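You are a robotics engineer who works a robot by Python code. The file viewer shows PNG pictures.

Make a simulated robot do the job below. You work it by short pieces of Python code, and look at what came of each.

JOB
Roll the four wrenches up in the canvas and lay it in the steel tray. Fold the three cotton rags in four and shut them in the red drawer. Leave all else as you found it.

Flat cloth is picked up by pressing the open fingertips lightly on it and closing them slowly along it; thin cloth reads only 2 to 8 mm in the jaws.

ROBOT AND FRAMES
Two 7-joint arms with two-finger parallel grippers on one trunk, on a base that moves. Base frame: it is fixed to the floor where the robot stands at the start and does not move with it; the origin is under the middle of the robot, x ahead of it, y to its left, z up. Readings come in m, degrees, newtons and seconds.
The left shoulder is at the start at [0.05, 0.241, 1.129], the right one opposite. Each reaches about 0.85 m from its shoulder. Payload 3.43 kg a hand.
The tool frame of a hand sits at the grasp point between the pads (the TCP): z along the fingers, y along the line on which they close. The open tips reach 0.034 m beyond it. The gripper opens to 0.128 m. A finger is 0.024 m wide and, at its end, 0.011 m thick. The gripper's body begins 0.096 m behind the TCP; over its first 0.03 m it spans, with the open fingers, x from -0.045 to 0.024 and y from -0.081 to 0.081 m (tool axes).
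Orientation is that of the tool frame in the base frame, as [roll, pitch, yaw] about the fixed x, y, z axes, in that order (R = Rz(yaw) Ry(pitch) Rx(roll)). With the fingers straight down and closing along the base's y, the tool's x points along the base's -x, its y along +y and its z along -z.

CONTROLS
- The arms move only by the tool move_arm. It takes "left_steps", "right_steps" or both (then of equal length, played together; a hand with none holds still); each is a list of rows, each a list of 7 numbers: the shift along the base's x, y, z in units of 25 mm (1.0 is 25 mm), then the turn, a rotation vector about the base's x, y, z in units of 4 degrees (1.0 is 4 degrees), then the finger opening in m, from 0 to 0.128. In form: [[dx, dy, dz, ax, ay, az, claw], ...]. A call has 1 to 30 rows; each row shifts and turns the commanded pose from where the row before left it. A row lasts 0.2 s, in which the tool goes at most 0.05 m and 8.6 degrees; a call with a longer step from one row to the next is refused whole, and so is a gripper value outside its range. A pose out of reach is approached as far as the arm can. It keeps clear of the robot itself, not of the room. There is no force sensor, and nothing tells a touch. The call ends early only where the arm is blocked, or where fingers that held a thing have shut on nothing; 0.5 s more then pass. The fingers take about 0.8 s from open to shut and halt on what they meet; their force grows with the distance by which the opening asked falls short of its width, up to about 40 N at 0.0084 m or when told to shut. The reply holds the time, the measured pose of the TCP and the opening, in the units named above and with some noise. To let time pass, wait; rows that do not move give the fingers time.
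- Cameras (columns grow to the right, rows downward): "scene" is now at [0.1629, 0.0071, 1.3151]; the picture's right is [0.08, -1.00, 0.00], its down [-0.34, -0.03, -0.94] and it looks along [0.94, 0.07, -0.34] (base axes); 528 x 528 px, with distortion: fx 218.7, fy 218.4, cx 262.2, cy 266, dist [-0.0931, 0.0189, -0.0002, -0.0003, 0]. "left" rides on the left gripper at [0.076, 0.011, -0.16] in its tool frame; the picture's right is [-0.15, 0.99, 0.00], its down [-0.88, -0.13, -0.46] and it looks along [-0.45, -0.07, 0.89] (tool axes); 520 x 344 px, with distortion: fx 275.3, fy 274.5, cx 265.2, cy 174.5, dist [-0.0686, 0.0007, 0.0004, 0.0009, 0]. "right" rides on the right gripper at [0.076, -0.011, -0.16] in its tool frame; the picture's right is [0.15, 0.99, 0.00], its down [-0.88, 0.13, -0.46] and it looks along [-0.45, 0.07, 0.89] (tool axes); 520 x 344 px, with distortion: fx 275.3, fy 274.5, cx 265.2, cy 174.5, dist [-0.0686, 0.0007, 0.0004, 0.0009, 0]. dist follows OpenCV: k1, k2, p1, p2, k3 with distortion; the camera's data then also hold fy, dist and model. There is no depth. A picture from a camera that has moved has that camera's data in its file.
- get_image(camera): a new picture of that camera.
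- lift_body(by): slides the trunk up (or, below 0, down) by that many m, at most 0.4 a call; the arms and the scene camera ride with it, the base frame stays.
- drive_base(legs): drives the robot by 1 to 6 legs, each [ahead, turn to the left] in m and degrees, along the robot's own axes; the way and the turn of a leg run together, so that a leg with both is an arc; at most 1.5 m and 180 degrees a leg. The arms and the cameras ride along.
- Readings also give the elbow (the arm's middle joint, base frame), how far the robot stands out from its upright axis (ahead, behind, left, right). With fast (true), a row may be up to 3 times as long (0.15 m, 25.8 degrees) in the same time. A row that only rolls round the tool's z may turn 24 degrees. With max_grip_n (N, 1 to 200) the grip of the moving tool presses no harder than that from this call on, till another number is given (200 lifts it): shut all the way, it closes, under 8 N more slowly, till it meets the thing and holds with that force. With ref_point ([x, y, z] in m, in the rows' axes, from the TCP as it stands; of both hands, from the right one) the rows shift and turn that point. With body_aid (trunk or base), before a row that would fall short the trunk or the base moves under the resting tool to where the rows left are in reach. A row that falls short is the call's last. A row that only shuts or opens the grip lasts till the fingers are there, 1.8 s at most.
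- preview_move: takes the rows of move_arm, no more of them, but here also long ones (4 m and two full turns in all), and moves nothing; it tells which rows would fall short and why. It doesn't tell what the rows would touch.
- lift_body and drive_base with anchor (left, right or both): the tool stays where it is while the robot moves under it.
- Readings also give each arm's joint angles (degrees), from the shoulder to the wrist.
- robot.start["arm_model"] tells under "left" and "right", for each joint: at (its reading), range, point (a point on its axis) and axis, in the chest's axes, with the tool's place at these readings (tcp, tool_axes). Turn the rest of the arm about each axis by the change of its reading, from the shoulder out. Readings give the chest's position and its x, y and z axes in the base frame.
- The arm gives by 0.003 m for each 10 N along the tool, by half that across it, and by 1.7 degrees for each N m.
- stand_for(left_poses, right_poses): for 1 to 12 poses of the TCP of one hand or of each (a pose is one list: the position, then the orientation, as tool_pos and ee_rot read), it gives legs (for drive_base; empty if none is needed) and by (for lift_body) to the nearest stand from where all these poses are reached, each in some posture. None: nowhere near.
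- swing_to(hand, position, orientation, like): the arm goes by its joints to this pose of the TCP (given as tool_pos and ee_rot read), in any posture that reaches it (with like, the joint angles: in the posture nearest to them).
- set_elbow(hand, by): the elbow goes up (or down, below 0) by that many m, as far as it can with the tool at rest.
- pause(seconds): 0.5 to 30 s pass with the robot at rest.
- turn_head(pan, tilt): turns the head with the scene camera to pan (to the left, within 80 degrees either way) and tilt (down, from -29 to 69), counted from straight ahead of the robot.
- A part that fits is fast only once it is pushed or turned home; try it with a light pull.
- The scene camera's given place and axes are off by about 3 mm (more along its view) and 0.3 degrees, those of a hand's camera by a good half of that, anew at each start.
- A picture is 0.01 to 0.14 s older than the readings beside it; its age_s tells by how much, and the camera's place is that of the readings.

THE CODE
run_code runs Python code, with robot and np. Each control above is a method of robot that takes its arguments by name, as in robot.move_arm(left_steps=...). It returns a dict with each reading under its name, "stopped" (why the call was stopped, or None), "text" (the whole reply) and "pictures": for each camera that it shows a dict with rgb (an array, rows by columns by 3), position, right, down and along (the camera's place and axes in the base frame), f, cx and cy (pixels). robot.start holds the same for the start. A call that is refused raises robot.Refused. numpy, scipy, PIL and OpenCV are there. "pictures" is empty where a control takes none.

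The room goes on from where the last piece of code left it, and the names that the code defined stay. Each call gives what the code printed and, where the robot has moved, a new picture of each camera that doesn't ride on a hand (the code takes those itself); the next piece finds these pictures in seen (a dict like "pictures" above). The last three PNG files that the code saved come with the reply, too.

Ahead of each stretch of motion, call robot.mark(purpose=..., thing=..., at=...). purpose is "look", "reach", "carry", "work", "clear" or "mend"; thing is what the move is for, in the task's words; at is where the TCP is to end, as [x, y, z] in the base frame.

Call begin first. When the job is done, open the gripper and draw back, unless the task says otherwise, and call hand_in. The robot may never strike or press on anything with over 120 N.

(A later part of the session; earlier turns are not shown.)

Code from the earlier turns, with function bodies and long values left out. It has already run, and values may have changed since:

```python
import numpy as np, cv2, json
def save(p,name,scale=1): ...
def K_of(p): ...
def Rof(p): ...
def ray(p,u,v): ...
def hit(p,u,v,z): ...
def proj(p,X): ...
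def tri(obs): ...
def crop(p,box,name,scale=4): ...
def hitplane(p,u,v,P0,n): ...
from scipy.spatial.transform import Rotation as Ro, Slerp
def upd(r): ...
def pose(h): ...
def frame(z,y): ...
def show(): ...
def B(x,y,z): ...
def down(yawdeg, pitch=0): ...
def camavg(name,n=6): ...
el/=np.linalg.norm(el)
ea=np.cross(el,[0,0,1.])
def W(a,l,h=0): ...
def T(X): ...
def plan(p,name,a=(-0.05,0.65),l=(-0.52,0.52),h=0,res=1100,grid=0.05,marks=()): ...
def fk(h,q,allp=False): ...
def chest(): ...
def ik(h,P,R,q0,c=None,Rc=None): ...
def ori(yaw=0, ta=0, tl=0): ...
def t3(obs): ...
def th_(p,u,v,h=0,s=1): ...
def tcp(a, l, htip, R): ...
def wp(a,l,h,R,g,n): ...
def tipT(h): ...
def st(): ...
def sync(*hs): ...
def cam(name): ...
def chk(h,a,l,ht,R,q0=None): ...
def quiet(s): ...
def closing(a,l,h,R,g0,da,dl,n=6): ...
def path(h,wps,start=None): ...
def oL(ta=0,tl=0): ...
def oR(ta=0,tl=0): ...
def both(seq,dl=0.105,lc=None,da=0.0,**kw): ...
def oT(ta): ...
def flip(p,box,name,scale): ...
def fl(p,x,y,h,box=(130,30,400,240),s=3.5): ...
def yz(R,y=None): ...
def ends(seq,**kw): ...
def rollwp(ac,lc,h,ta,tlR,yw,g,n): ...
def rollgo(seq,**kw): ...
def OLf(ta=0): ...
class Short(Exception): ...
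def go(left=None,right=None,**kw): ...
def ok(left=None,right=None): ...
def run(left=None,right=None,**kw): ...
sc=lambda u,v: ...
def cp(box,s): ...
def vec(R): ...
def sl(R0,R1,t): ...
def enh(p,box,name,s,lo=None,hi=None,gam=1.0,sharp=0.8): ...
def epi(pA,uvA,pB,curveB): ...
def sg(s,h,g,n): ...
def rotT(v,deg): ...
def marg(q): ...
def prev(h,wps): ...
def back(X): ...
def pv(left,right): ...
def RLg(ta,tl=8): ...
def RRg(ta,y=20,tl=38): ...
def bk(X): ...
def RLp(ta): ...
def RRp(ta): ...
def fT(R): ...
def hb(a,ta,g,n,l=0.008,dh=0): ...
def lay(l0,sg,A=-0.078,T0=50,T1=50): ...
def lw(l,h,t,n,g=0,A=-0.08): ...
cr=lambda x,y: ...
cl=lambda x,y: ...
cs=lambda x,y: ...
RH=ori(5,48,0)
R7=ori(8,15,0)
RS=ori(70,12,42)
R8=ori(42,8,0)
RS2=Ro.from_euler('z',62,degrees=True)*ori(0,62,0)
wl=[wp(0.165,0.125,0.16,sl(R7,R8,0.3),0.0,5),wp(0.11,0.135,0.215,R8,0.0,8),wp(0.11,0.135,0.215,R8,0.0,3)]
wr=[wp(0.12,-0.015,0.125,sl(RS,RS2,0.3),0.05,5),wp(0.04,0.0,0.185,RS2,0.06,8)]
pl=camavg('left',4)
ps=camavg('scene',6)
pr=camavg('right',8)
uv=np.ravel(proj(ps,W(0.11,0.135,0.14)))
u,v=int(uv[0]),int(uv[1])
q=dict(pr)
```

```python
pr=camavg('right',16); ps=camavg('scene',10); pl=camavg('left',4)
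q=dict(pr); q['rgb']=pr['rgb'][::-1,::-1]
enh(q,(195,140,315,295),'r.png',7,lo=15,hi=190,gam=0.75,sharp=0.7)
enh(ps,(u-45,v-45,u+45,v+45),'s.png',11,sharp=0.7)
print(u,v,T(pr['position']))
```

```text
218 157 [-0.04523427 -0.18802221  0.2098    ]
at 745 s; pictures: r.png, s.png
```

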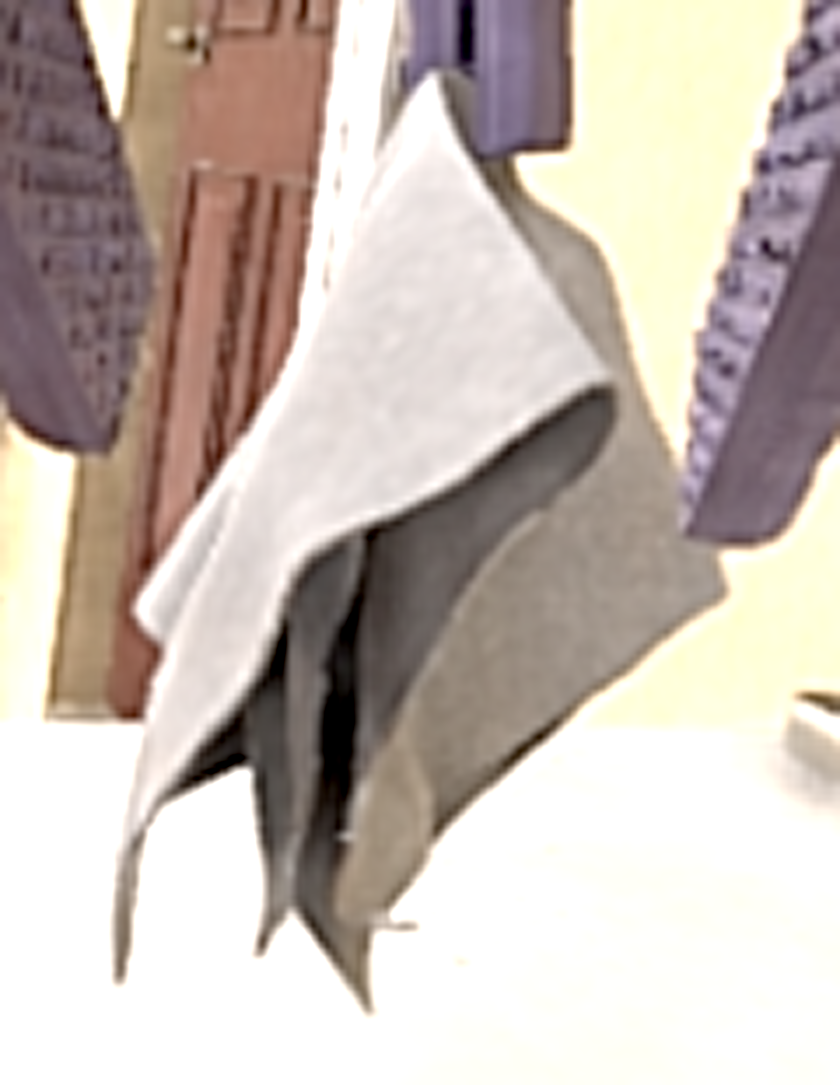

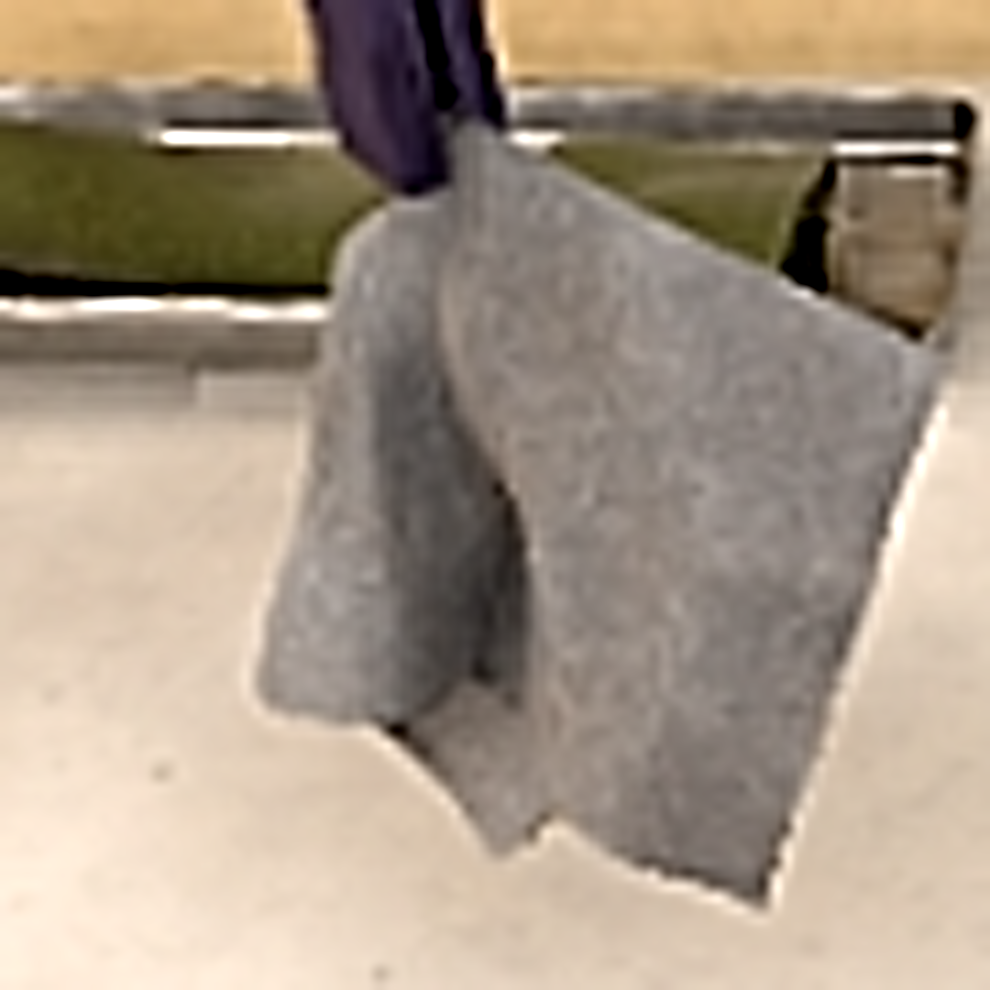

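```python
cr=lambda x,y:(519-(195+x/7-0.43),343-(140+y/7-0.43)); cs=lambda x,y:(u-45+x/11-0.45,v-45+y/11-0.45)
def ray_T(p,uv):
    d=ray(p,*uv); d=np.ravel(d[1] if isinstance(d,tuple) else d); return T(p['position']), np.array([d@ea,d@el,d[2]])/np.linalg.norm(d)
def sph(p,uv,c,r):
    o,d=ray_T(p,uv); b=(np.array(c)-o)@d; h2=r*r-(np.linalg.norm(np.array(c)-o)**2-b*b)
    return [(o+d*(b+s*np.sqrt(max(h2,0)))).round(3) for s in(-1,1)], round(h2,5)
for n,(s_,r_) in dict(crest_end=((945,365),(612,392)),crest_top=((480,122),(438,72)),outL=((765,908),(120,985)),inL=((500,857),(262,955)),noseL=((260,700),(135,608))).items():
    print(n,t3([(ps,*cs(*s_)),(pr,*cr(*r_))]))
print('L crest end',t3([(pl,342/2,62/2),(pr,*cr(612,392))]))
C0=(0.112,0.137,0.218)
print('inner crest',sph(pr,cr(370,535),C0,0.108))
print('inR',sph(pr,cr(368,1012),C0,0.168)); print('outR',sph(pr,cr(345,915),C0,0.165)); print('noseR',sph(pr,cr(728,595),C0,0.128))
print('noseR',t3([(pl,472/2,305/2),(pr,*cr(728,595))]))
```

```text
crest_end (array([0.0866, 0.0378, 0.1839]), array([0.0007, 0.0007]))
crest_top (array([0.0933, 0.1238, 0.2285]), array([0.0015, 0.0015]))
outL (array([0.0412, 0.0786, 0.0845]), array([0.0003, 0.0003]))
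inL (array([0.0911, 0.1476, 0.0568]), array([0.0006, 0.0006]))
noseL (array([0.0714, 0.1885, 0.1153]), array([0.003, 0.003]))
L crest end (array([0.0828, 0.0313, 0.1841]), array([0.0003, 0.0003]))
inner crest ([array([0.064, 0.062, 0.157]), array([0.123, 0.197, 0.129])], np.float64(0.00562))
inR ([array([0.057, 0.027, 0.103]), array([0.108, 0.135, 0.05 ])], np.float64(0.00424))
outR ([array([0.049, 0.021, 0.119]), array([0.115, 0.166, 0.056])], np.float64(0.00737))
noseR ([array([0.1  , 0.024, 0.159]), array([0.196, 0.165, 0.126])], np.float64(0.00755))
noseR (array([0.1721, 0.129 , 0.1342]), array([0.0003, 0.0003]))
at 745 s; pictures: none, as the robot has not moved
```

```python
def RT(z,xhint):
    # orientation from finger direction z and camera side xhint, both in bench axes
    z=np.array(z,float); z/=np.linalg.norm(z); x=np.array(xhint,float); x-=z*(x@z); x/=np.linalg.norm(x); y=np.cross(z,x)
    B=np.stack([ea,el,[0,0,1]],1); return Ro.from_matrix(B@np.stack([x,y,z],1))
R9=ori(45,15,-22)
RP=RT((-0.28,0.46,-0.84),(-0.2,-0.92,-0.33))
print(vec(R9),vec(RP))
chk('left',0.012,0.12,0.195,R9); chk('right',0.016,0.045,0.235,RP); chk('right',-0.012,0.092,0.152,RP)
wl=[wp(0.10,0.14,0.212,sl(R8,R9,0.45),0.0,4),wp(0.012,0.12,0.195,R9,0.0,9),wp(0.012,0.12,0.195,R9,0.0,3)]
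wr=[wp(0.03,-0.01,0.235,sl(RS2,RP,0.4),0.065,4),wp(0.016,0.04,0.24,RP,0.07,9)]
run(left=wl,right=wr); st()
pl=camavg('left',4); ps=camavg('scene',6); pr=camavg('right',8)
uv=np.ravel(proj(ps,W(0.012,0.10,0.14))); u,v=int(uv[0]),int(uv[1])
enh(ps,(u-60,v-60,u+60,v+60),'s.png',8,sharp=0.6)
q=dict(pr); q['rgb']=pr['rgb'][::-1,::-1]; save(q,'r.png',2.2); save(pl,'l.png',2); print(u,v)
```

```text
[array([-0.75, -0.66,  0.07]), array([-0.61,  0.66, -0.44]), array([ 0.24, -0.37, -0.9 ])] [array([-0.23, -0.88, -0.41]), array([-0.93,  0.08,  0.35]), array([-0.28,  0.46, -0.84])]
Traceback (most recent call last):
  File "code222", line 8, in <module>
    chk('left',0.012,0.12,0.195,R9); chk('right',0.016,0.045,0.235,RP); chk('right',-0.012,0.092,0.152,RP)
    ~~~^^^^^^^^^^^^^^^^^^^^^^^^^^^^
  File "code44", line 6, in chk
    q,e,er,elb=ik(h,tcp(a,l,ht,R),R,S[h+'_joint angles'] if q0 is None else q0); print(h,(a,l,ht),round(e,1),round(er,1),q.round(0),T(elb).round(2)); return q
                    ~~~^^^^^^^^^^
  File "code41", line 5, in tcp
    return W(a,l,htip)-R.apply([0,0,TIP])
           ~^^^^^^^^^^
  File "code35", line 8, in W
    def W(a,l,h=0): return O+RT@np.array([a,l,h],float)
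                             ~~^~~~~~~~~~~~~~~~~~~~~~~~
ValueError: matmul: Input operand 0 does not have enough dimensions (has 0, gufunc core with signature (n?,k),(k,m?)->(n?,m?) requires 1)
at 745 s; pictures: none, as the robot has not moved
```

```python
Rz_=RT; RT=np.stack([ea,el,[0,0,1]],1)
print(tipT('left'),tipT('right'), T(W(0.1,0.2,0.3)))
assert np.allclose(tipT('left'),[0.11,0.135,0.215],atol=0.002)
chk('left',0.012,0.12,0.195,R9); chk('right',0.016,0.045,0.235,RP); chk('right',-0.012,0.092,0.152,RP)
wl=[wp(0.10,0.14,0.212,sl(R8,R9,0.45),0.0,4),wp(0.012,0.12,0.195,R9,0.0,9),wp(0.012,0.12,0.195,R9,0.0,3)]
wr=[wp(0.03,-0.01,0.235,sl(RS2,RP,0.4),0.065,4),wp(0.016,0.04,0.24,RP,0.07,9)]
run(left=wl,right=wr); st()
pl=camavg('left',4); ps=camavg('scene',6); pr=camavg('right',8)
uv=np.ravel(proj(ps,W(0.012,0.10,0.14))); u,v=int(uv[0]),int(uv[1])
enh(ps,(u-60,v-60,u+60,v+60),'s.png',8,sharp=0.6)
q=dict(pr); q['rgb']=pr['rgb'][::-1,::-1]; save(q,'r.png',2.2); save(pl,'l.png',2); print(u,v)
```

```text
[0.10986939 0.13464678 0.21531867] [0.03987813 0.00045657 0.18604288] [0.1 0.2 0.3]
left (0.012, 0.12, 0.195) 0.0 0.0 [ 116.   41. -104.   99.  110.  -64.   98.] [-0.24  0.46  0.43]
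right (0.016, 0.045, 0.235) 0.0 0.0 [103.   7. -86.  41. 128. -99. -39.] [-0.16 -0.23  0.39]
right (-0.012, 0.092, 0.152) 0.0 0.0 [ 96.   9. -90.  56. 126. -85. -34.] [-0.15 -0.24  0.36]
left tip [0.0114 0.1191 0.1962] gap 0.0024 q [117.3, 40.5, -106.5, 99.3, 111.7, -62.3, 97.4] elb [-0.24  0.46  0.44]
right tip [0.0161 0.0404 0.2406] gap 0.0701 q [103.5, 8.0, -88.4, 41.8, 129.7, -98.5, -40.0] elb [-0.16 -0.23  0.4 ]
t 747.9 None [-0.3, 0.101] [-0.514   0.0279 -0.8   ]
229 184
at 749 s; pictures: scene, s.png, r.png, l.png
```

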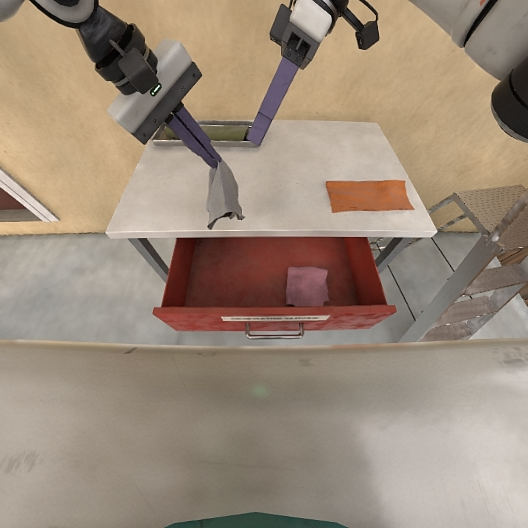

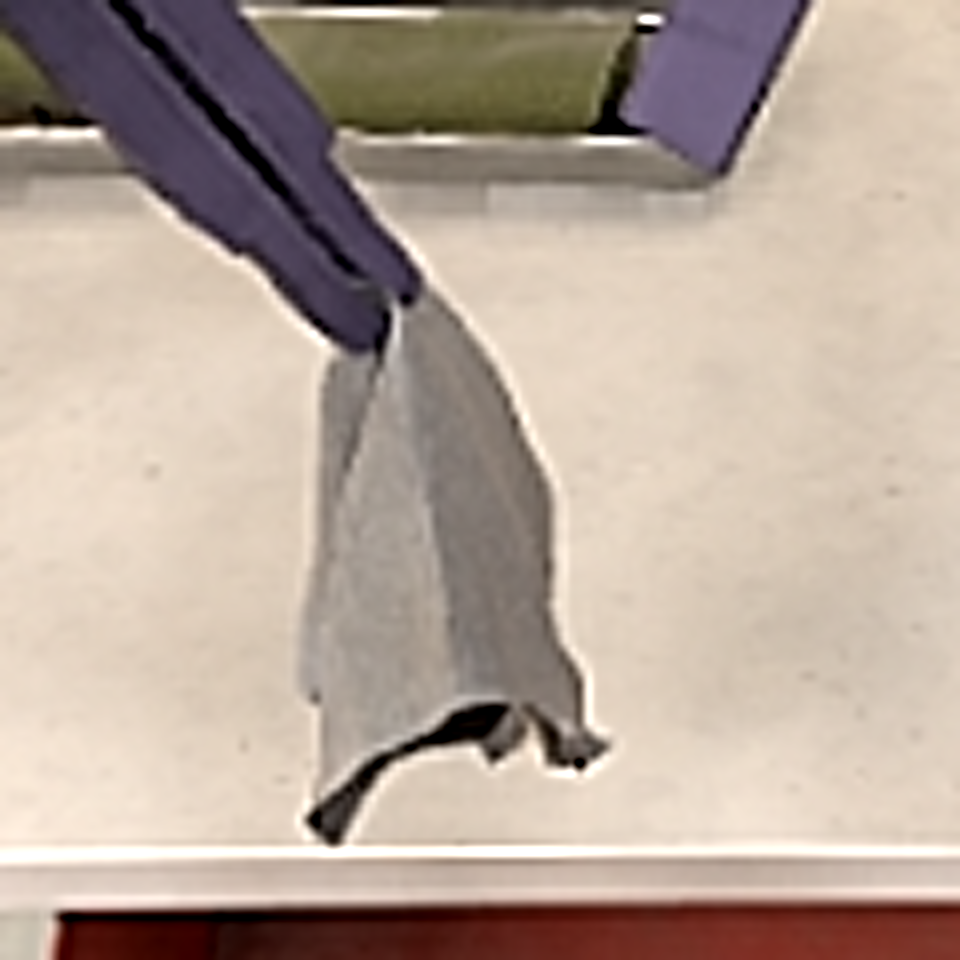

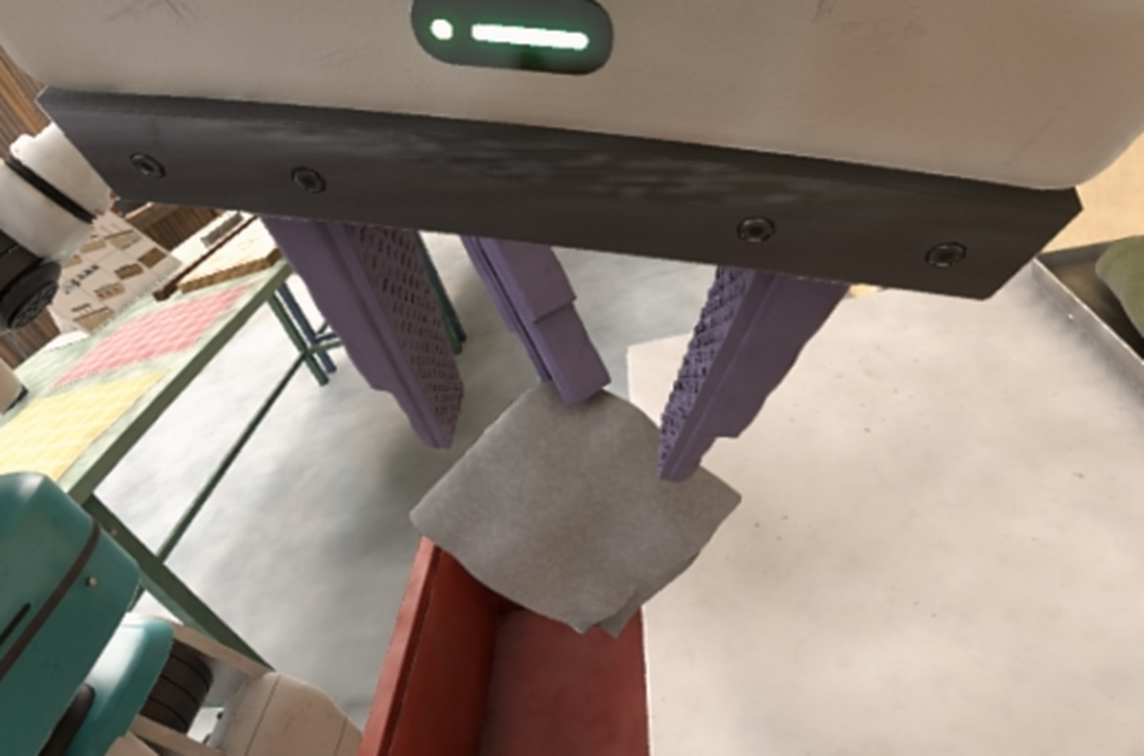

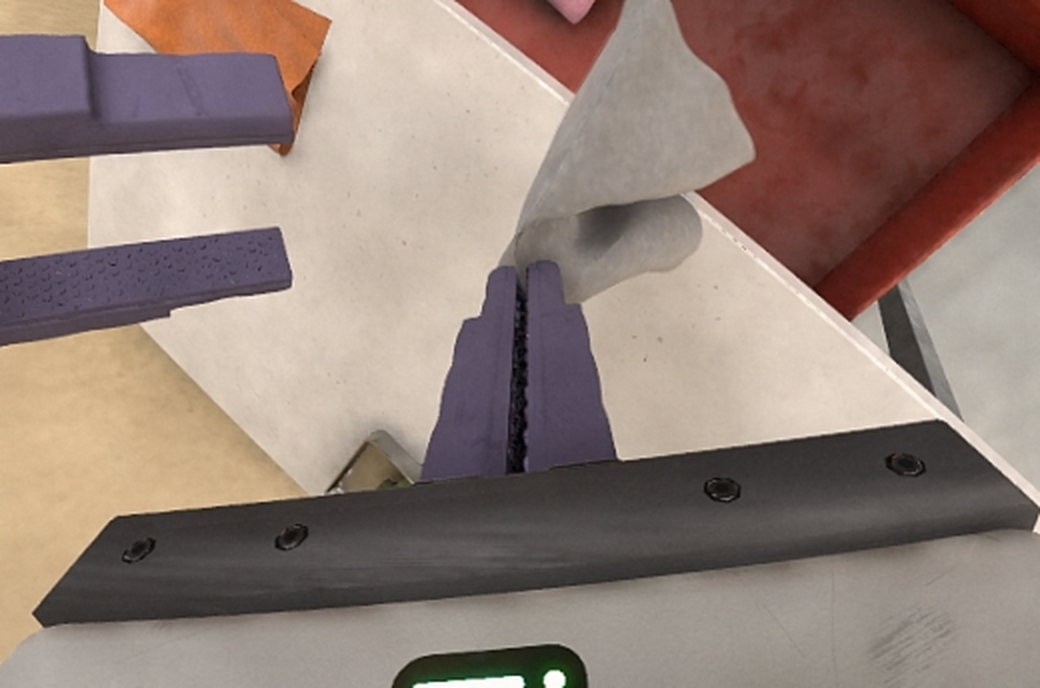

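```python
pr=camavg('right',10); ps=camavg('scene',14); pl=camavg('left',6)
q=dict(pr); q['rgb']=pr['rgb'][::-1,::-1]
enh(q,(175,160,350,300),'r.png',6,lo=40,hi=190,sharp=0.7)
enh(ps,(195,150,260,235),'s.png',12,lo=20,hi=200,gam=0.8,sharp=0.7)
enh(pl,(230,0,400,160),'l.png',6,lo=40,hi=210,sharp=0.6)
```

```text
at 749 s; pictures: r.png, s.png, l.png
```

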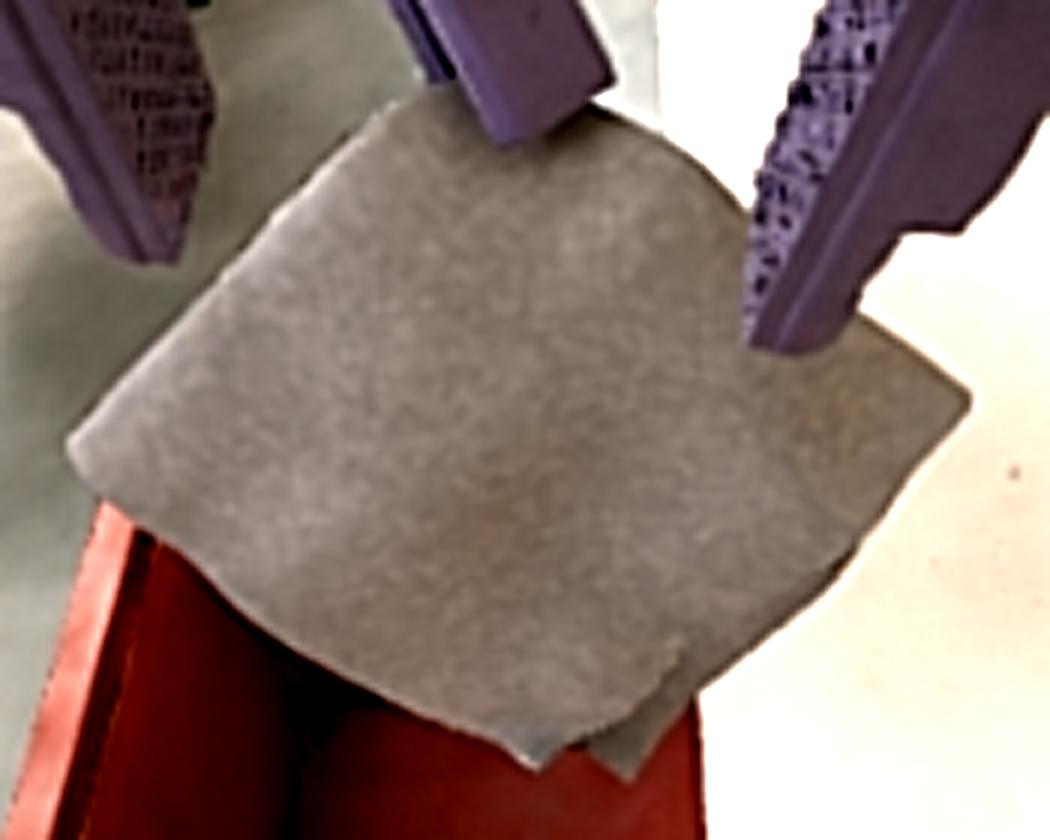

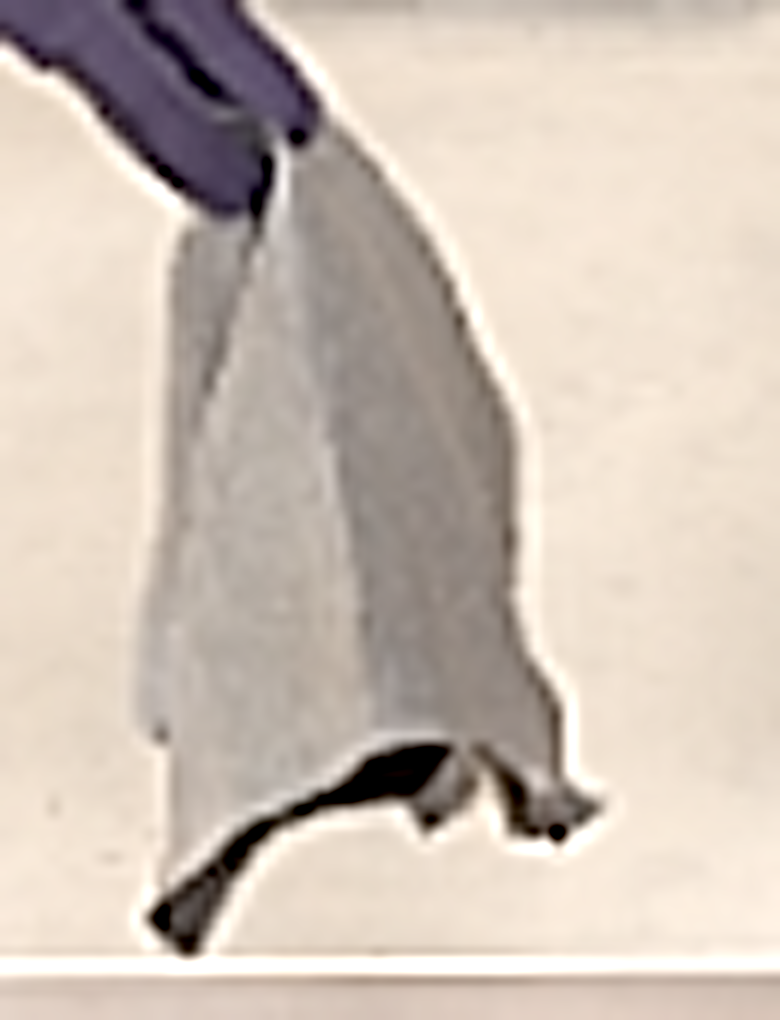

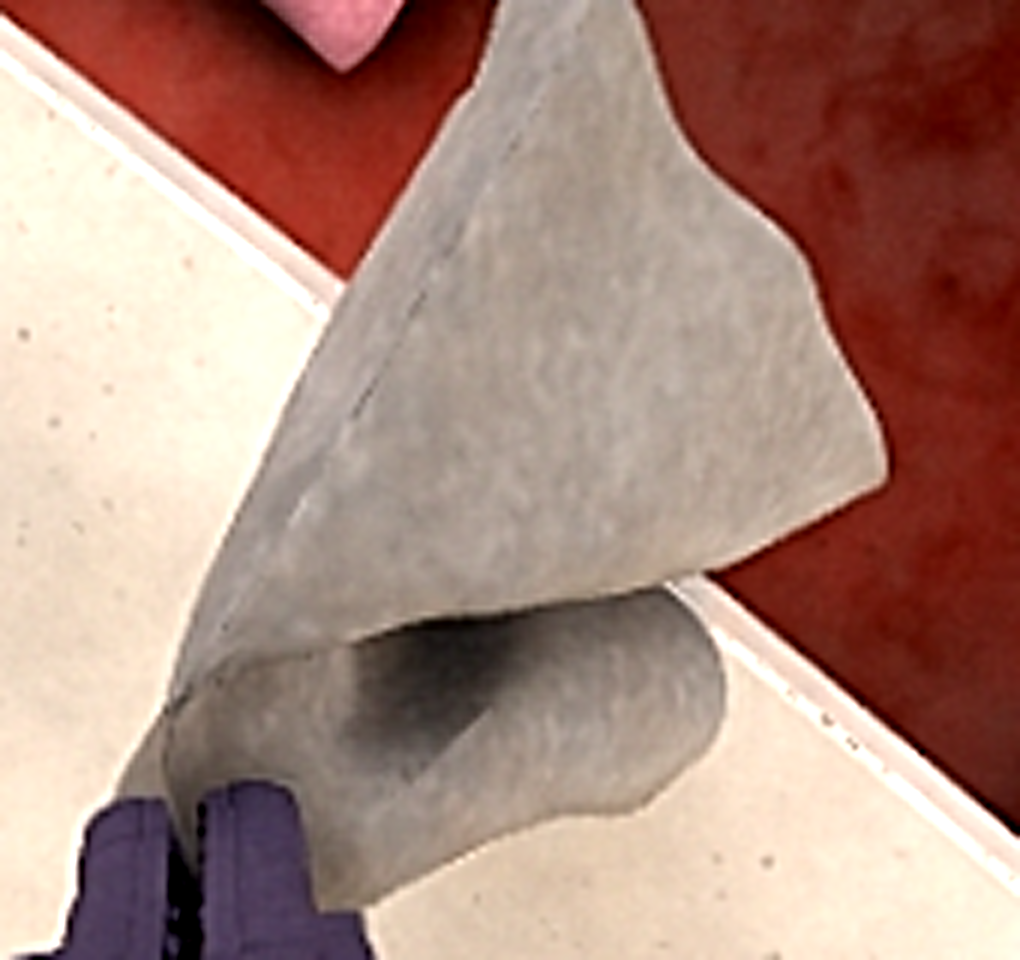

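```python
cr=lambda x,y:(519-(175+x/6-0.42),343-(160+y/6-0.42)); cs=lambda x,y:(195+x/12-0.46,150+y/12-0.46)
for n,(s_,r_) in dict(crest_end=((420,735),(70,445)),noseR=((518,435),(970,400)),outR=((557,835),(538,768)),inR=((602,806),(632,778)),inR2=((560,700),(632,778)),apex=((290,150),(420,90))).items():
    print(n,t3([(ps,*cs(*s_)),(pr,*cr(*r_))]))
curS=[cs(*p) for p in [(325,120),(430,240),(518,435),(510,600),(560,700),(565,775),(602,806)]]
for p in [(970,400),(870,530),(780,630),(700,690),(632,778)]: print(p,epi(pr,cr(*p),ps,curS))
```

```text
crest_end (array([-0.0898,  0.0889,  0.1648]), array([0.0008, 0.0008]))
noseR (array([0.0691, 0.0998, 0.1047]), array([0.0149, 0.0149]))
outR (array([-0.0238,  0.0764,  0.0666]), array([0.0042, 0.0042]))
inR (array([-0.0065,  0.072 ,  0.0592]), array([0.0003, 0.0003]))
inR2 (array([-0.0006,  0.0717,  0.0761]), array([0.0094, 0.0094]))
apex (array([-0.0073,  0.1114,  0.2107]), array([0.0012, 0.0012]))
(970, 400) (array([0.075 , 0.1016, 0.1236]), 0.0004069505163579306)
(870, 530) (array([0.0515, 0.0886, 0.1053]), 0.0004330375349866141)
(780, 630) (array([0.0291, 0.0896, 0.0774]), 6.177578085638121e-05)
(700, 690) (array([0.0111, 0.081 , 0.073 ]), 2.9568646518089036e-05)
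(632, 778) (array([-0.0065,  0.072 ,  0.0592]), 0.00032353825135161086)
at 749 s; pictures: none, as the robot has not moved
```

```python
R10=Ro.from_euler('z',-90,degrees=True)*R9
RQ=Rz_((-0.25,0.76,-0.6),(0.0,-0.62,-0.78))
print(vec(R10),vec(RQ))
robot.mark(purpose='mend',thing='gray rag: take its flat end, both layers',at=list(tcp(0.0,0.025,0.185,RQ)))
chk('left',0.0,0.15,0.21,R10); chk('right',0.005,0.02,0.19,RQ)
wl=[wp(0.0,0.15,0.21,R10,0.0,15),wp(0.0,0.15,0.21,R10,0.0,3)]
wr=[wp(0.012,0.02,0.235,sl(RP,RQ,0.5),0.06,8),wp(0.005,0.015,0.195,RQ,0.045,8)]
run(left=wl,right=wr); st()
pl=camavg('left',4); ps=camavg('scene',10); pr=camavg('right',8)
uv=np.ravel(proj(ps,W(0.0,0.13,0.14))); u,v=int(uv[0]),int(uv[1])
enh(ps,(u-60,v-60,u+60,v+60),'s.png',8,sharp=0.6)
q=dict(pr); q['rgb']=pr['rgb'][::-1,::-1]; save(q,'r.png',2.2); save(pl,'l.png',2); print(u,v)
```

```text
[array([-0.66,  0.75,  0.07]), array([ 0.66,  0.61, -0.44]), array([-0.37, -0.24, -0.9 ])] [array([-0.  , -0.62, -0.78]), array([-0.97, -0.2 ,  0.16]), array([-0.25,  0.76, -0.6 ])]
left (0.0, 0.15, 0.21) 0.0 0.0 [ 103.   17.  -93.   46.  123. -111.  -12.] [-0.17  0.34  0.4 ]
right (0.005, 0.02, 0.19) 0.0 0.0 [ 86.  29. -79.  65. 134. -81. -62.] [-0.18 -0.34  0.32]
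left tip [-0.0007  0.1491  0.2107] gap 0.0024 q [103.6, 16.5, -93.3, 45.4, 123.7, -111.2, -11.6] elb [-0.16  0.34  0.4 ]
right tip [0.0054 0.0161 0.1952] gap 0.0449 q [87.9, 29.4, -80.6, 65.2, 135.9, -80.6, -63.0] elb [-0.18 -0.35  0.32]
t 752.5 None [-0.3, 0.101] [-0.514   0.0279 -0.8   ]
215 188
at 753 s; pictures: scene, s.png, r.png, l.png
```

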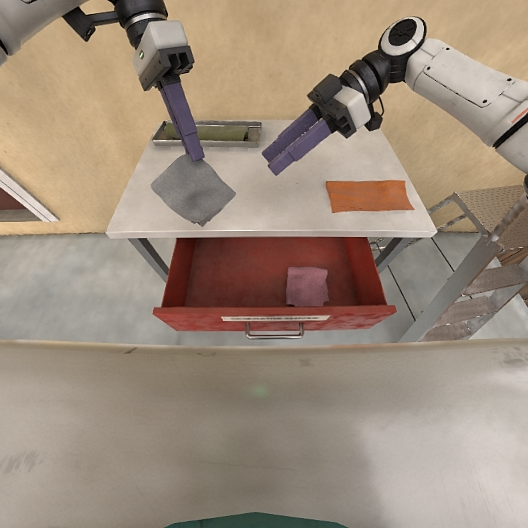

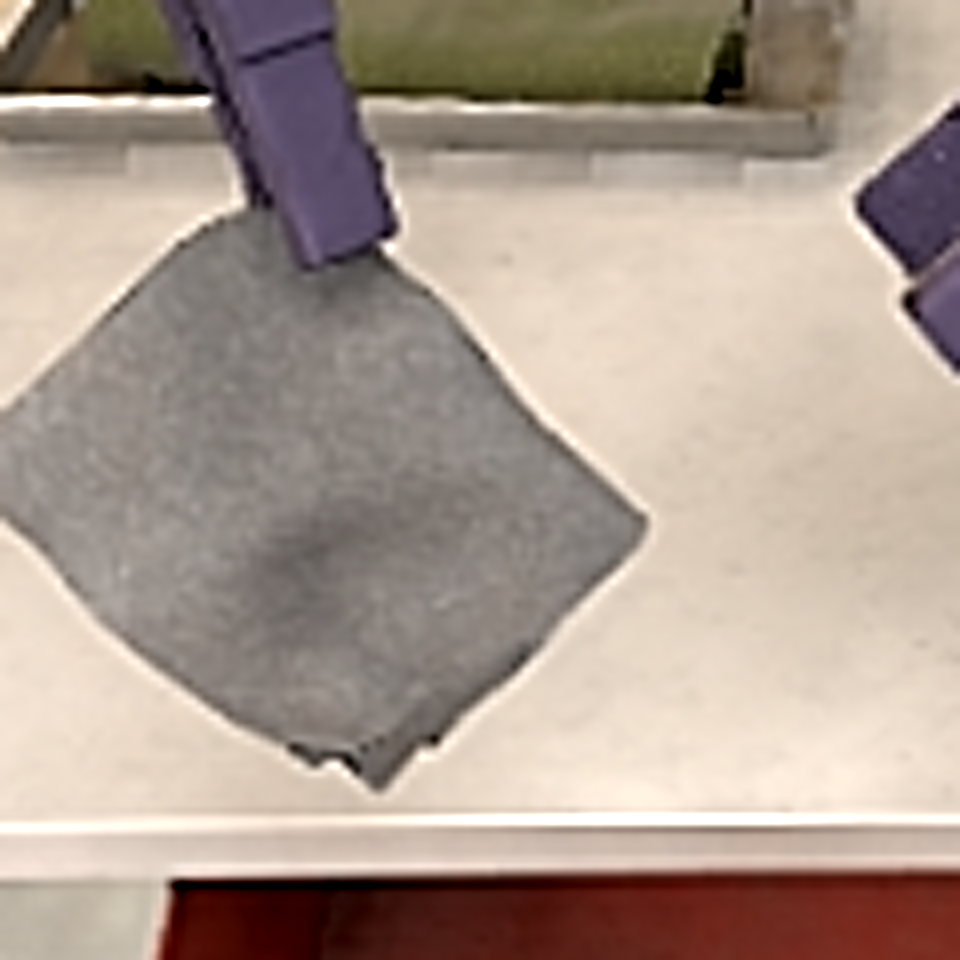

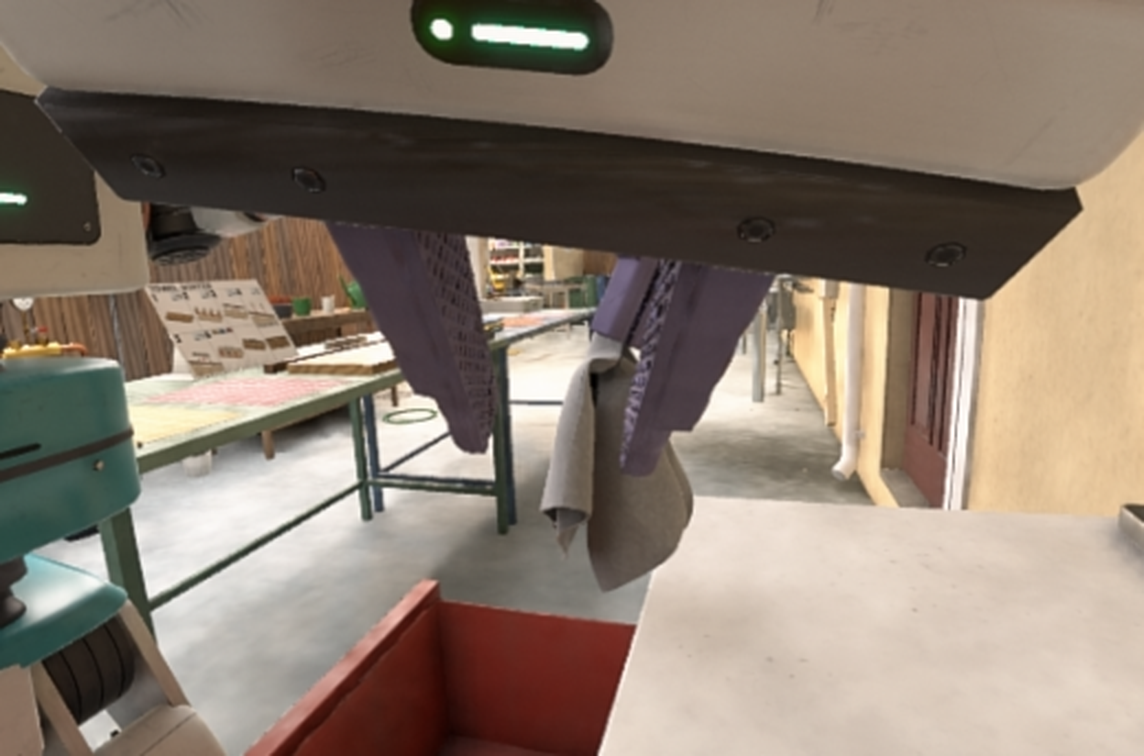

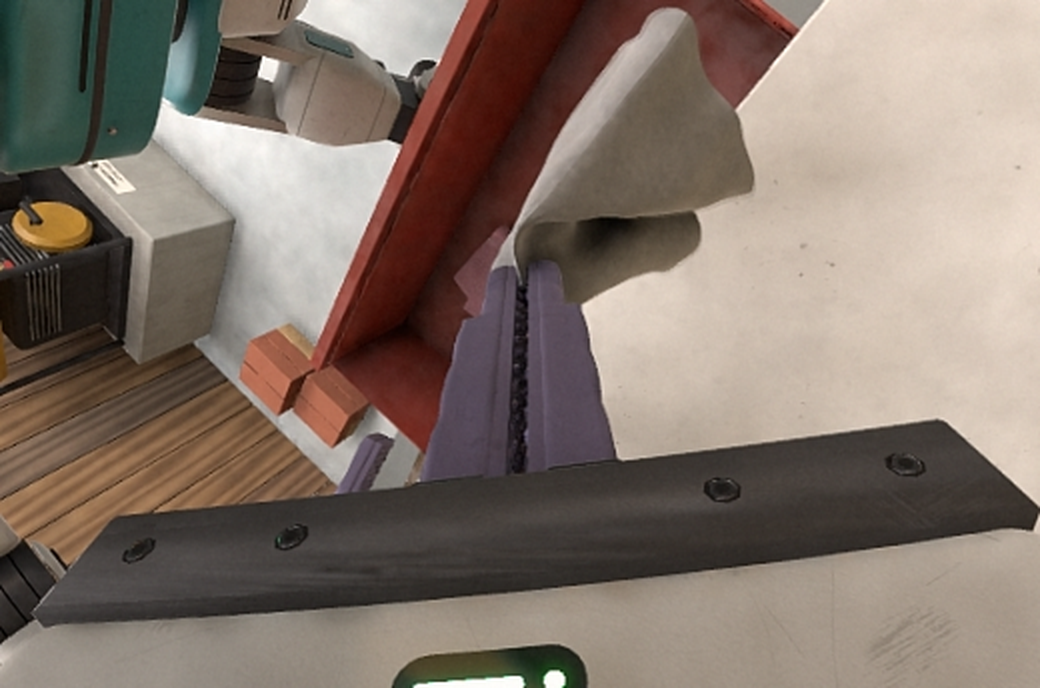

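```python
enh(q,(235,140,325,275),'r.png',8,lo=20,hi=200,gam=0.85,sharp=0.7)
cs=lambda x,y:(u-60+x/8-0.44,v-60+y/8-0.44); cr=lambda x,y:(519-(x/2.2-0.27),343-(y/2.2-0.27))
for n,(s_,r_) in dict(nose=((648,522),(565,510)),nose_near=((648,522),(542,510)),nose_far=((648,522),(587,515)),inR=((378,793),(567,555)),outR=((315,768),(557,545)),inL=((432,748),(606,590)),nose_top=((440,300),(583,365))).items():
    print(n,t3([(ps,*cs(*s_)),(pr,*cr(*r_))]))
```

```text
nose (array([-0.0132,  0.0851,  0.1378]), array([0.002, 0.002]))
nose_near (array([-0.0214,  0.0824,  0.1412]), array([0.0054, 0.0054]))
nose_far (array([-0.0045,  0.0873,  0.1331]), array([0.0003, 0.0003]))
inR (array([-0.0414,  0.1713,  0.0664]), array([0.0011, 0.0011]))
outR (array([-0.0463,  0.1827,  0.0739]), array([0.0063, 0.0063]))
inL (array([-0.0128,  0.1612,  0.0517]), array([0.0004, 0.0004]))
nose_top (array([-0.0122,  0.1274,  0.2028]), array([0.0037, 0.0037]))
at 753 s; pictures: r.png
```

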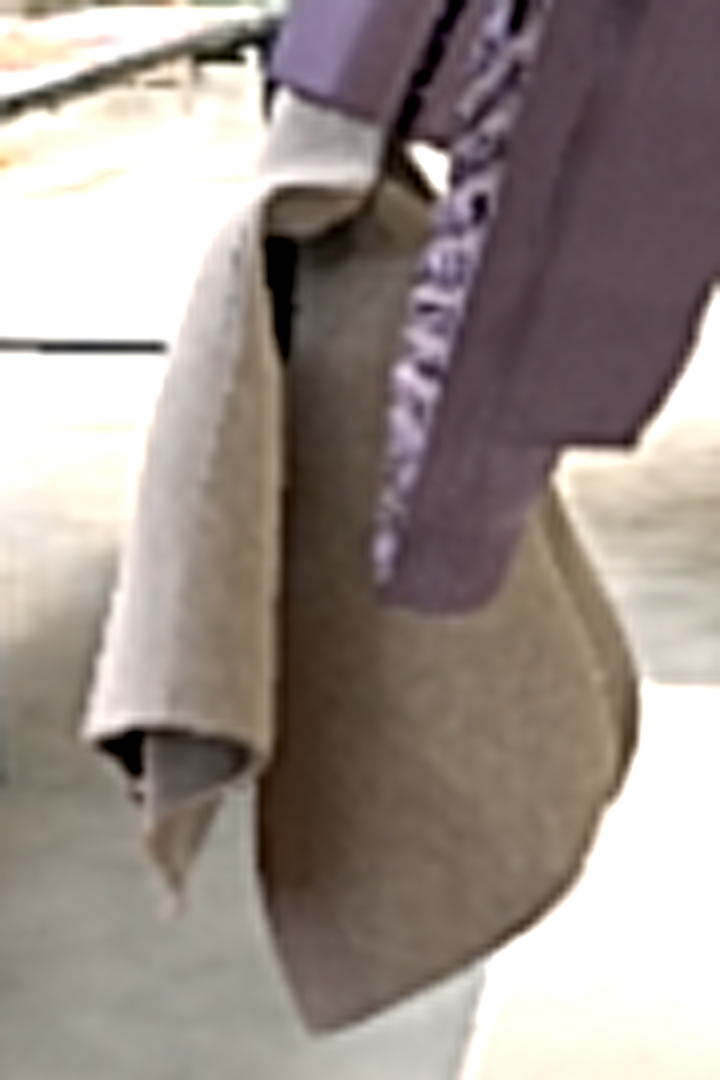

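```python
dq=fT(RQ); PQ=np.array([-0.0235,0.129,0.1186])
robot.mark(purpose='reach',thing='gray rag: end of the strip',at=list(tcp(*PQ,RQ)))
run(right=[wp(*(PQ-0.07*dq),RQ,0.04,3),wp(*PQ,RQ,0.04,5),wp(*PQ,RQ,0.0,5),wp(*PQ,RQ,0.0,2)]); st()
ps=camavg('scene',8); pr=camavg('right',6); pl=cam('left')
enh(ps,(u-70,v-60,u+60,v+60),'s.png',7.5,sharp=0.6)
q=dict(pr); q['rgb']=pr['rgb'][::-1,::-1]; save(q,'r.png',2.2); save(pl,'l.png',2)
```

```text
left tip [-0.0007  0.1491  0.2107] gap 0.0024 q [103.6, 16.5, -93.2, 45.4, 123.7, -111.2, -11.5] elb [-0.16  0.34  0.4 ]
right tip [-0.023   0.13    0.1189] gap 0.0029 q [81.3, 18.5, -84.3, 68.4, 130.4, -65.4, -59.2] elb [-0.16 -0.29  0.28]
t 757.5 None [-0.3, 0.101] [-0.514   0.0279 -0.8   ]
at 758 s; pictures: scene, s.png, r.png, l.png
```

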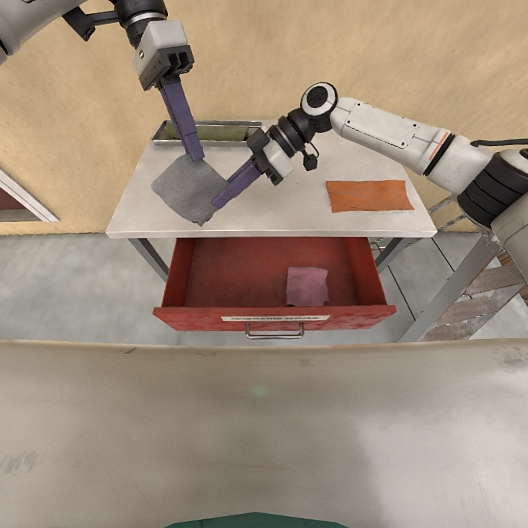

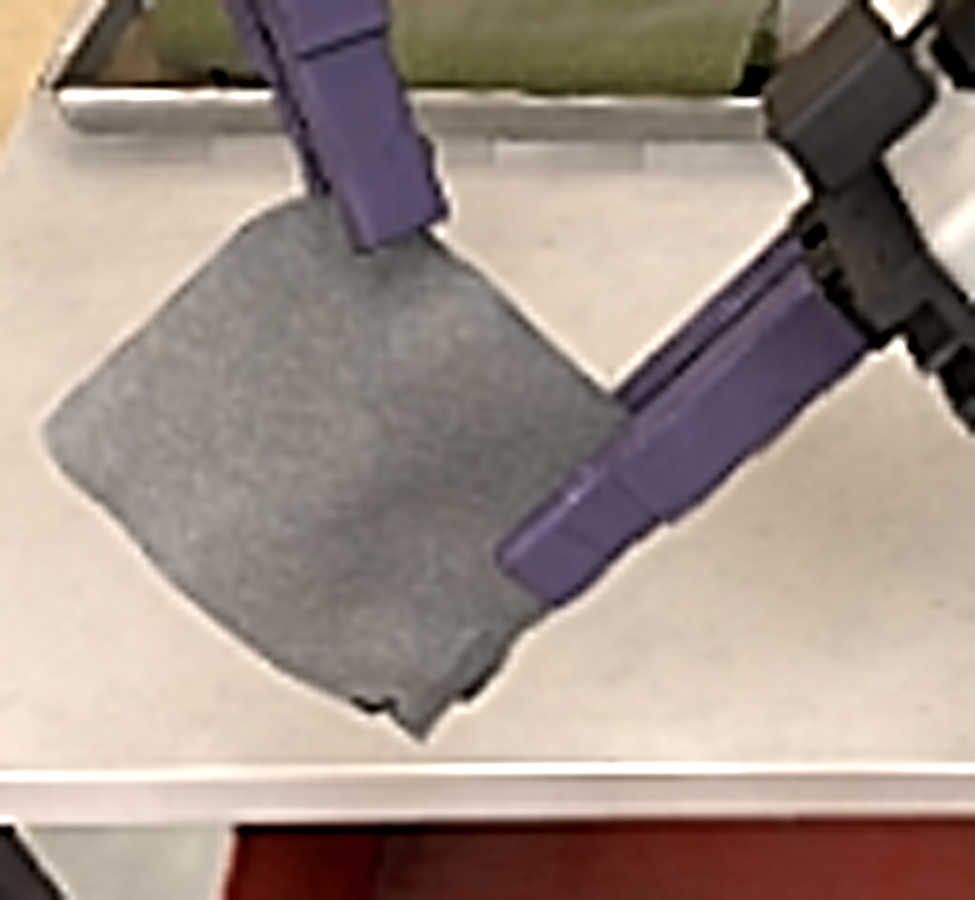

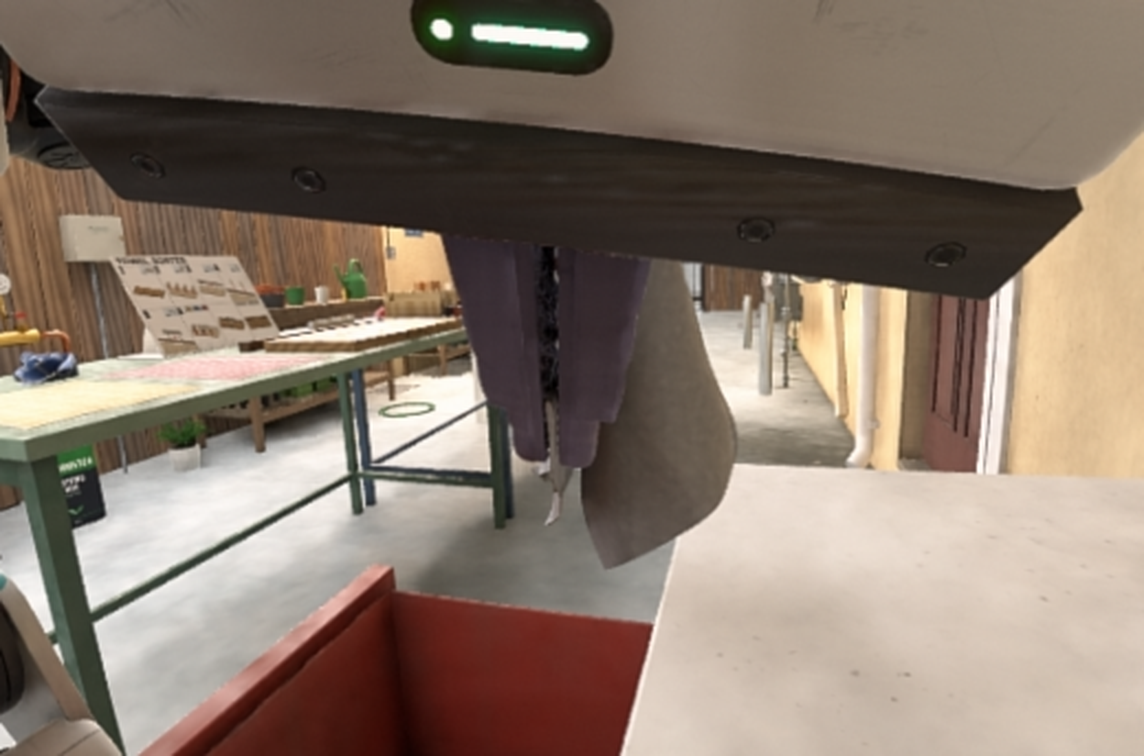

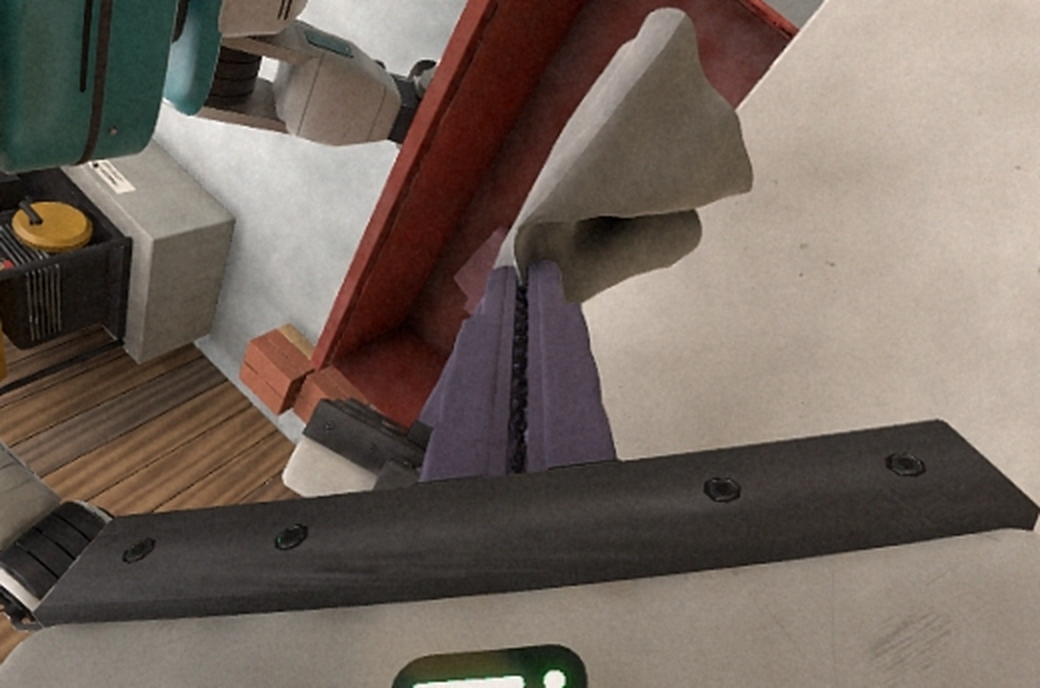

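```python
apx=np.array([-0.001,0.149,0.211])
Mq=np.array(vec(RQ)).T; Bm=np.stack([ea,el,[0,0,1]],1)
MT=lambda R: Bm.T@R.as_matrix()
rel=MT(RQ).T@(apx-PQ); print('rel',rel.round(3))
RV=Rz_((0,1,-0.03),(0,0,1))
def rollR(t):
    z=np.array(fT(RQ))*(1-t)+np.array([0,1,-0.03])*t
    R0=Rz_(z,(0,-0.3*(1-t),-1)); return R0*Ro.from_euler('z',180*t,degrees=True)
print((rollR(0)*RQ.inv()).magnitude(),(rollR(1)*RV.inv()).magnitude())
P1=apx-MT(rollR(0.2))@rel*0.94; P2=apx-MT(rollR(0.42))@rel*0.92; print(P1.round(3),P2.round(3))
PV=np.array([-0.10,0.10,0.15])
RLg=oL(0,0)
q_=None
for t,P in((0.2,P1),(0.42,P2),(0.7,(-0.105,0.11,0.19)),(1,PV)): q_=chk('right',*P,rollR(t),q_)
chk('left',-0.10,0.135,0.225,RLg)
wr=[wp(*P1,rollR(0.2),0.0,5),wp(*P2,rollR(0.42),0.0,5),wp(*P2,rollR(0.45),0.0,2),wp(-0.105,0.11,0.185,rollR(0.7),0.0,6),wp(*PV,rollR(1),0.0,8),wp(*PV,rollR(1),0.0,3)]
wl=[wp(0.0,0.15,0.21,R10,0.0,8),wp(0.0,0.15,0.21,R10,0.03,3),wp(0.0,0.17,0.25,sl(R10,RLg,0.3),0.035,4),wp(-0.04,0.17,0.26,sl(R10,RLg,0.7),0.04,5),wp(-0.10,0.135,0.225,RLg,0.045,6)]
print(ok(wl,wr))
```

```text
rel [-0.085 -0.011 -0.046]
0.09943949236504035 1.9229626863835638e-16
[-0.06   0.144  0.142] [-0.084  0.172  0.188]
right (np.float64(-0.06042489208864754), np.float64(0.1440933813115), np.float64(0.14179498190666906)) 0.0 0.0 [ 82.  26. -87.  85. 134. -52. -25.] [-0.18 -0.33  0.29]
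right (np.float64(-0.08444739324797125), np.float64(0.17176141313782245), np.float64(0.1883756614220921)) 0.0 0.0 [ 88.  28. -94.  95. 146. -36.  11.] [-0.18 -0.34  0.32]
right (-0.105, 0.11, 0.19) 0.0 0.0 [ 83.  44. -96. 108. 163. -30.  39.] [-0.23 -0.41  0.3 ]
right (np.float64(-0.1), np.float64(0.1), np.float64(0.15)) 0.0 0.0 [ 57.  45. -80. 105. 163. -31.  79.] [-0.27 -0.42  0.2 ]
left (-0.1, 0.135, 0.225) 0.0 0.0 [ 111.   30.  -85.  101.  111. -101.  -17.] [-0.2   0.41  0.43]
True
at 758 s; pictures: scene
```

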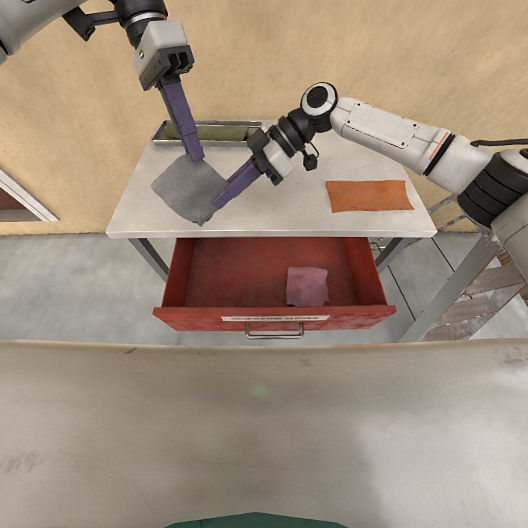

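```python
zf=np.array([0,1,-0.2]); RV=Rz_(zf,(0,0,1))
def rollR(t):
    z=np.array(fT(RQ))*(1-t)+zf*t
    R0=Rz_(z,(0,-0.62*(1-t),-0.78)); return R0*Ro.from_euler('z',180*t,degrees=True)
print((rollR(0)*RQ.inv()).magnitude(),(rollR(1)*RV.inv()).magnitude())
P1=apx-MT(rollR(0.2))@rel*0.94; P2=apx-MT(rollR(0.42))@rel*0.92; print(P1.round(3),P2.round(3))
RLg=oL(0,-11)
wr=[wp(*P1,rollR(0.2),0.0,5),wp(*P2,rollR(0.42),0.0,5),wp(*P2,rollR(0.45),0.0,2),wp(-0.105,0.12,0.18,rollR(0.7),0.0,6),wp(*PV,rollR(1),0.0,8),wp(*PV,rollR(1),0.0,4)]
wl=[wp(0.0,0.15,0.21,R10,0.0,8),wp(0.0,0.15,0.21,R10,0.03,3),wp(0.0,0.17,0.25,sl(R10,RLg,0.3),0.035,4),wp(-0.04,0.17,0.26,sl(R10,RLg,0.7),0.04,5),wp(-0.10,0.14,0.225,RLg,0.045,6)]
robot.mark(purpose='carry',thing='gray rag: hang it from its end over the drawer',at=list(tcp(*PV,RV)))
run(left=wl,right=wr); st()
ps=camavg('scene',10); pr=camavg('right',4); pl=camavg('left',6)
uv=np.ravel(proj(ps,W(-0.1,0.11,0.03))); u,v=int(uv[0]),int(uv[1])
enh(ps,(u-70,v-75,u+70,v+65),'s.png',7,sharp=0.6)
save(pr,'r.png',2); q=dict(pl); q['rgb']=pl['rgb'][::-1,::-1]; save(q,'l.png',2.2); print(u,v)
```

```text
3.815760786470701e-16 3.284083995358298e-16
[-0.064  0.143  0.145] [-0.085  0.172  0.189]
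left tip [-0.1009  0.1388  0.2249] gap 0.0454 q [112.1, 39.6, -87.5, 105.3, 115.0, -91.2, -21.0] elb [-0.23  0.45  0.43]
right tip [-0.0993  0.1014  0.1498] gap 0.0029 q [63.1, 45.9, -80.6, 109.3, 141.6, -28.3, 103.6] elb [-0.26 -0.42  0.23]
t 764.1 None [-0.3, 0.101] [-0.514   0.0279 -0.8   ]
227 255
at 765 s; pictures: scene, s.png, r.png, l.png
```

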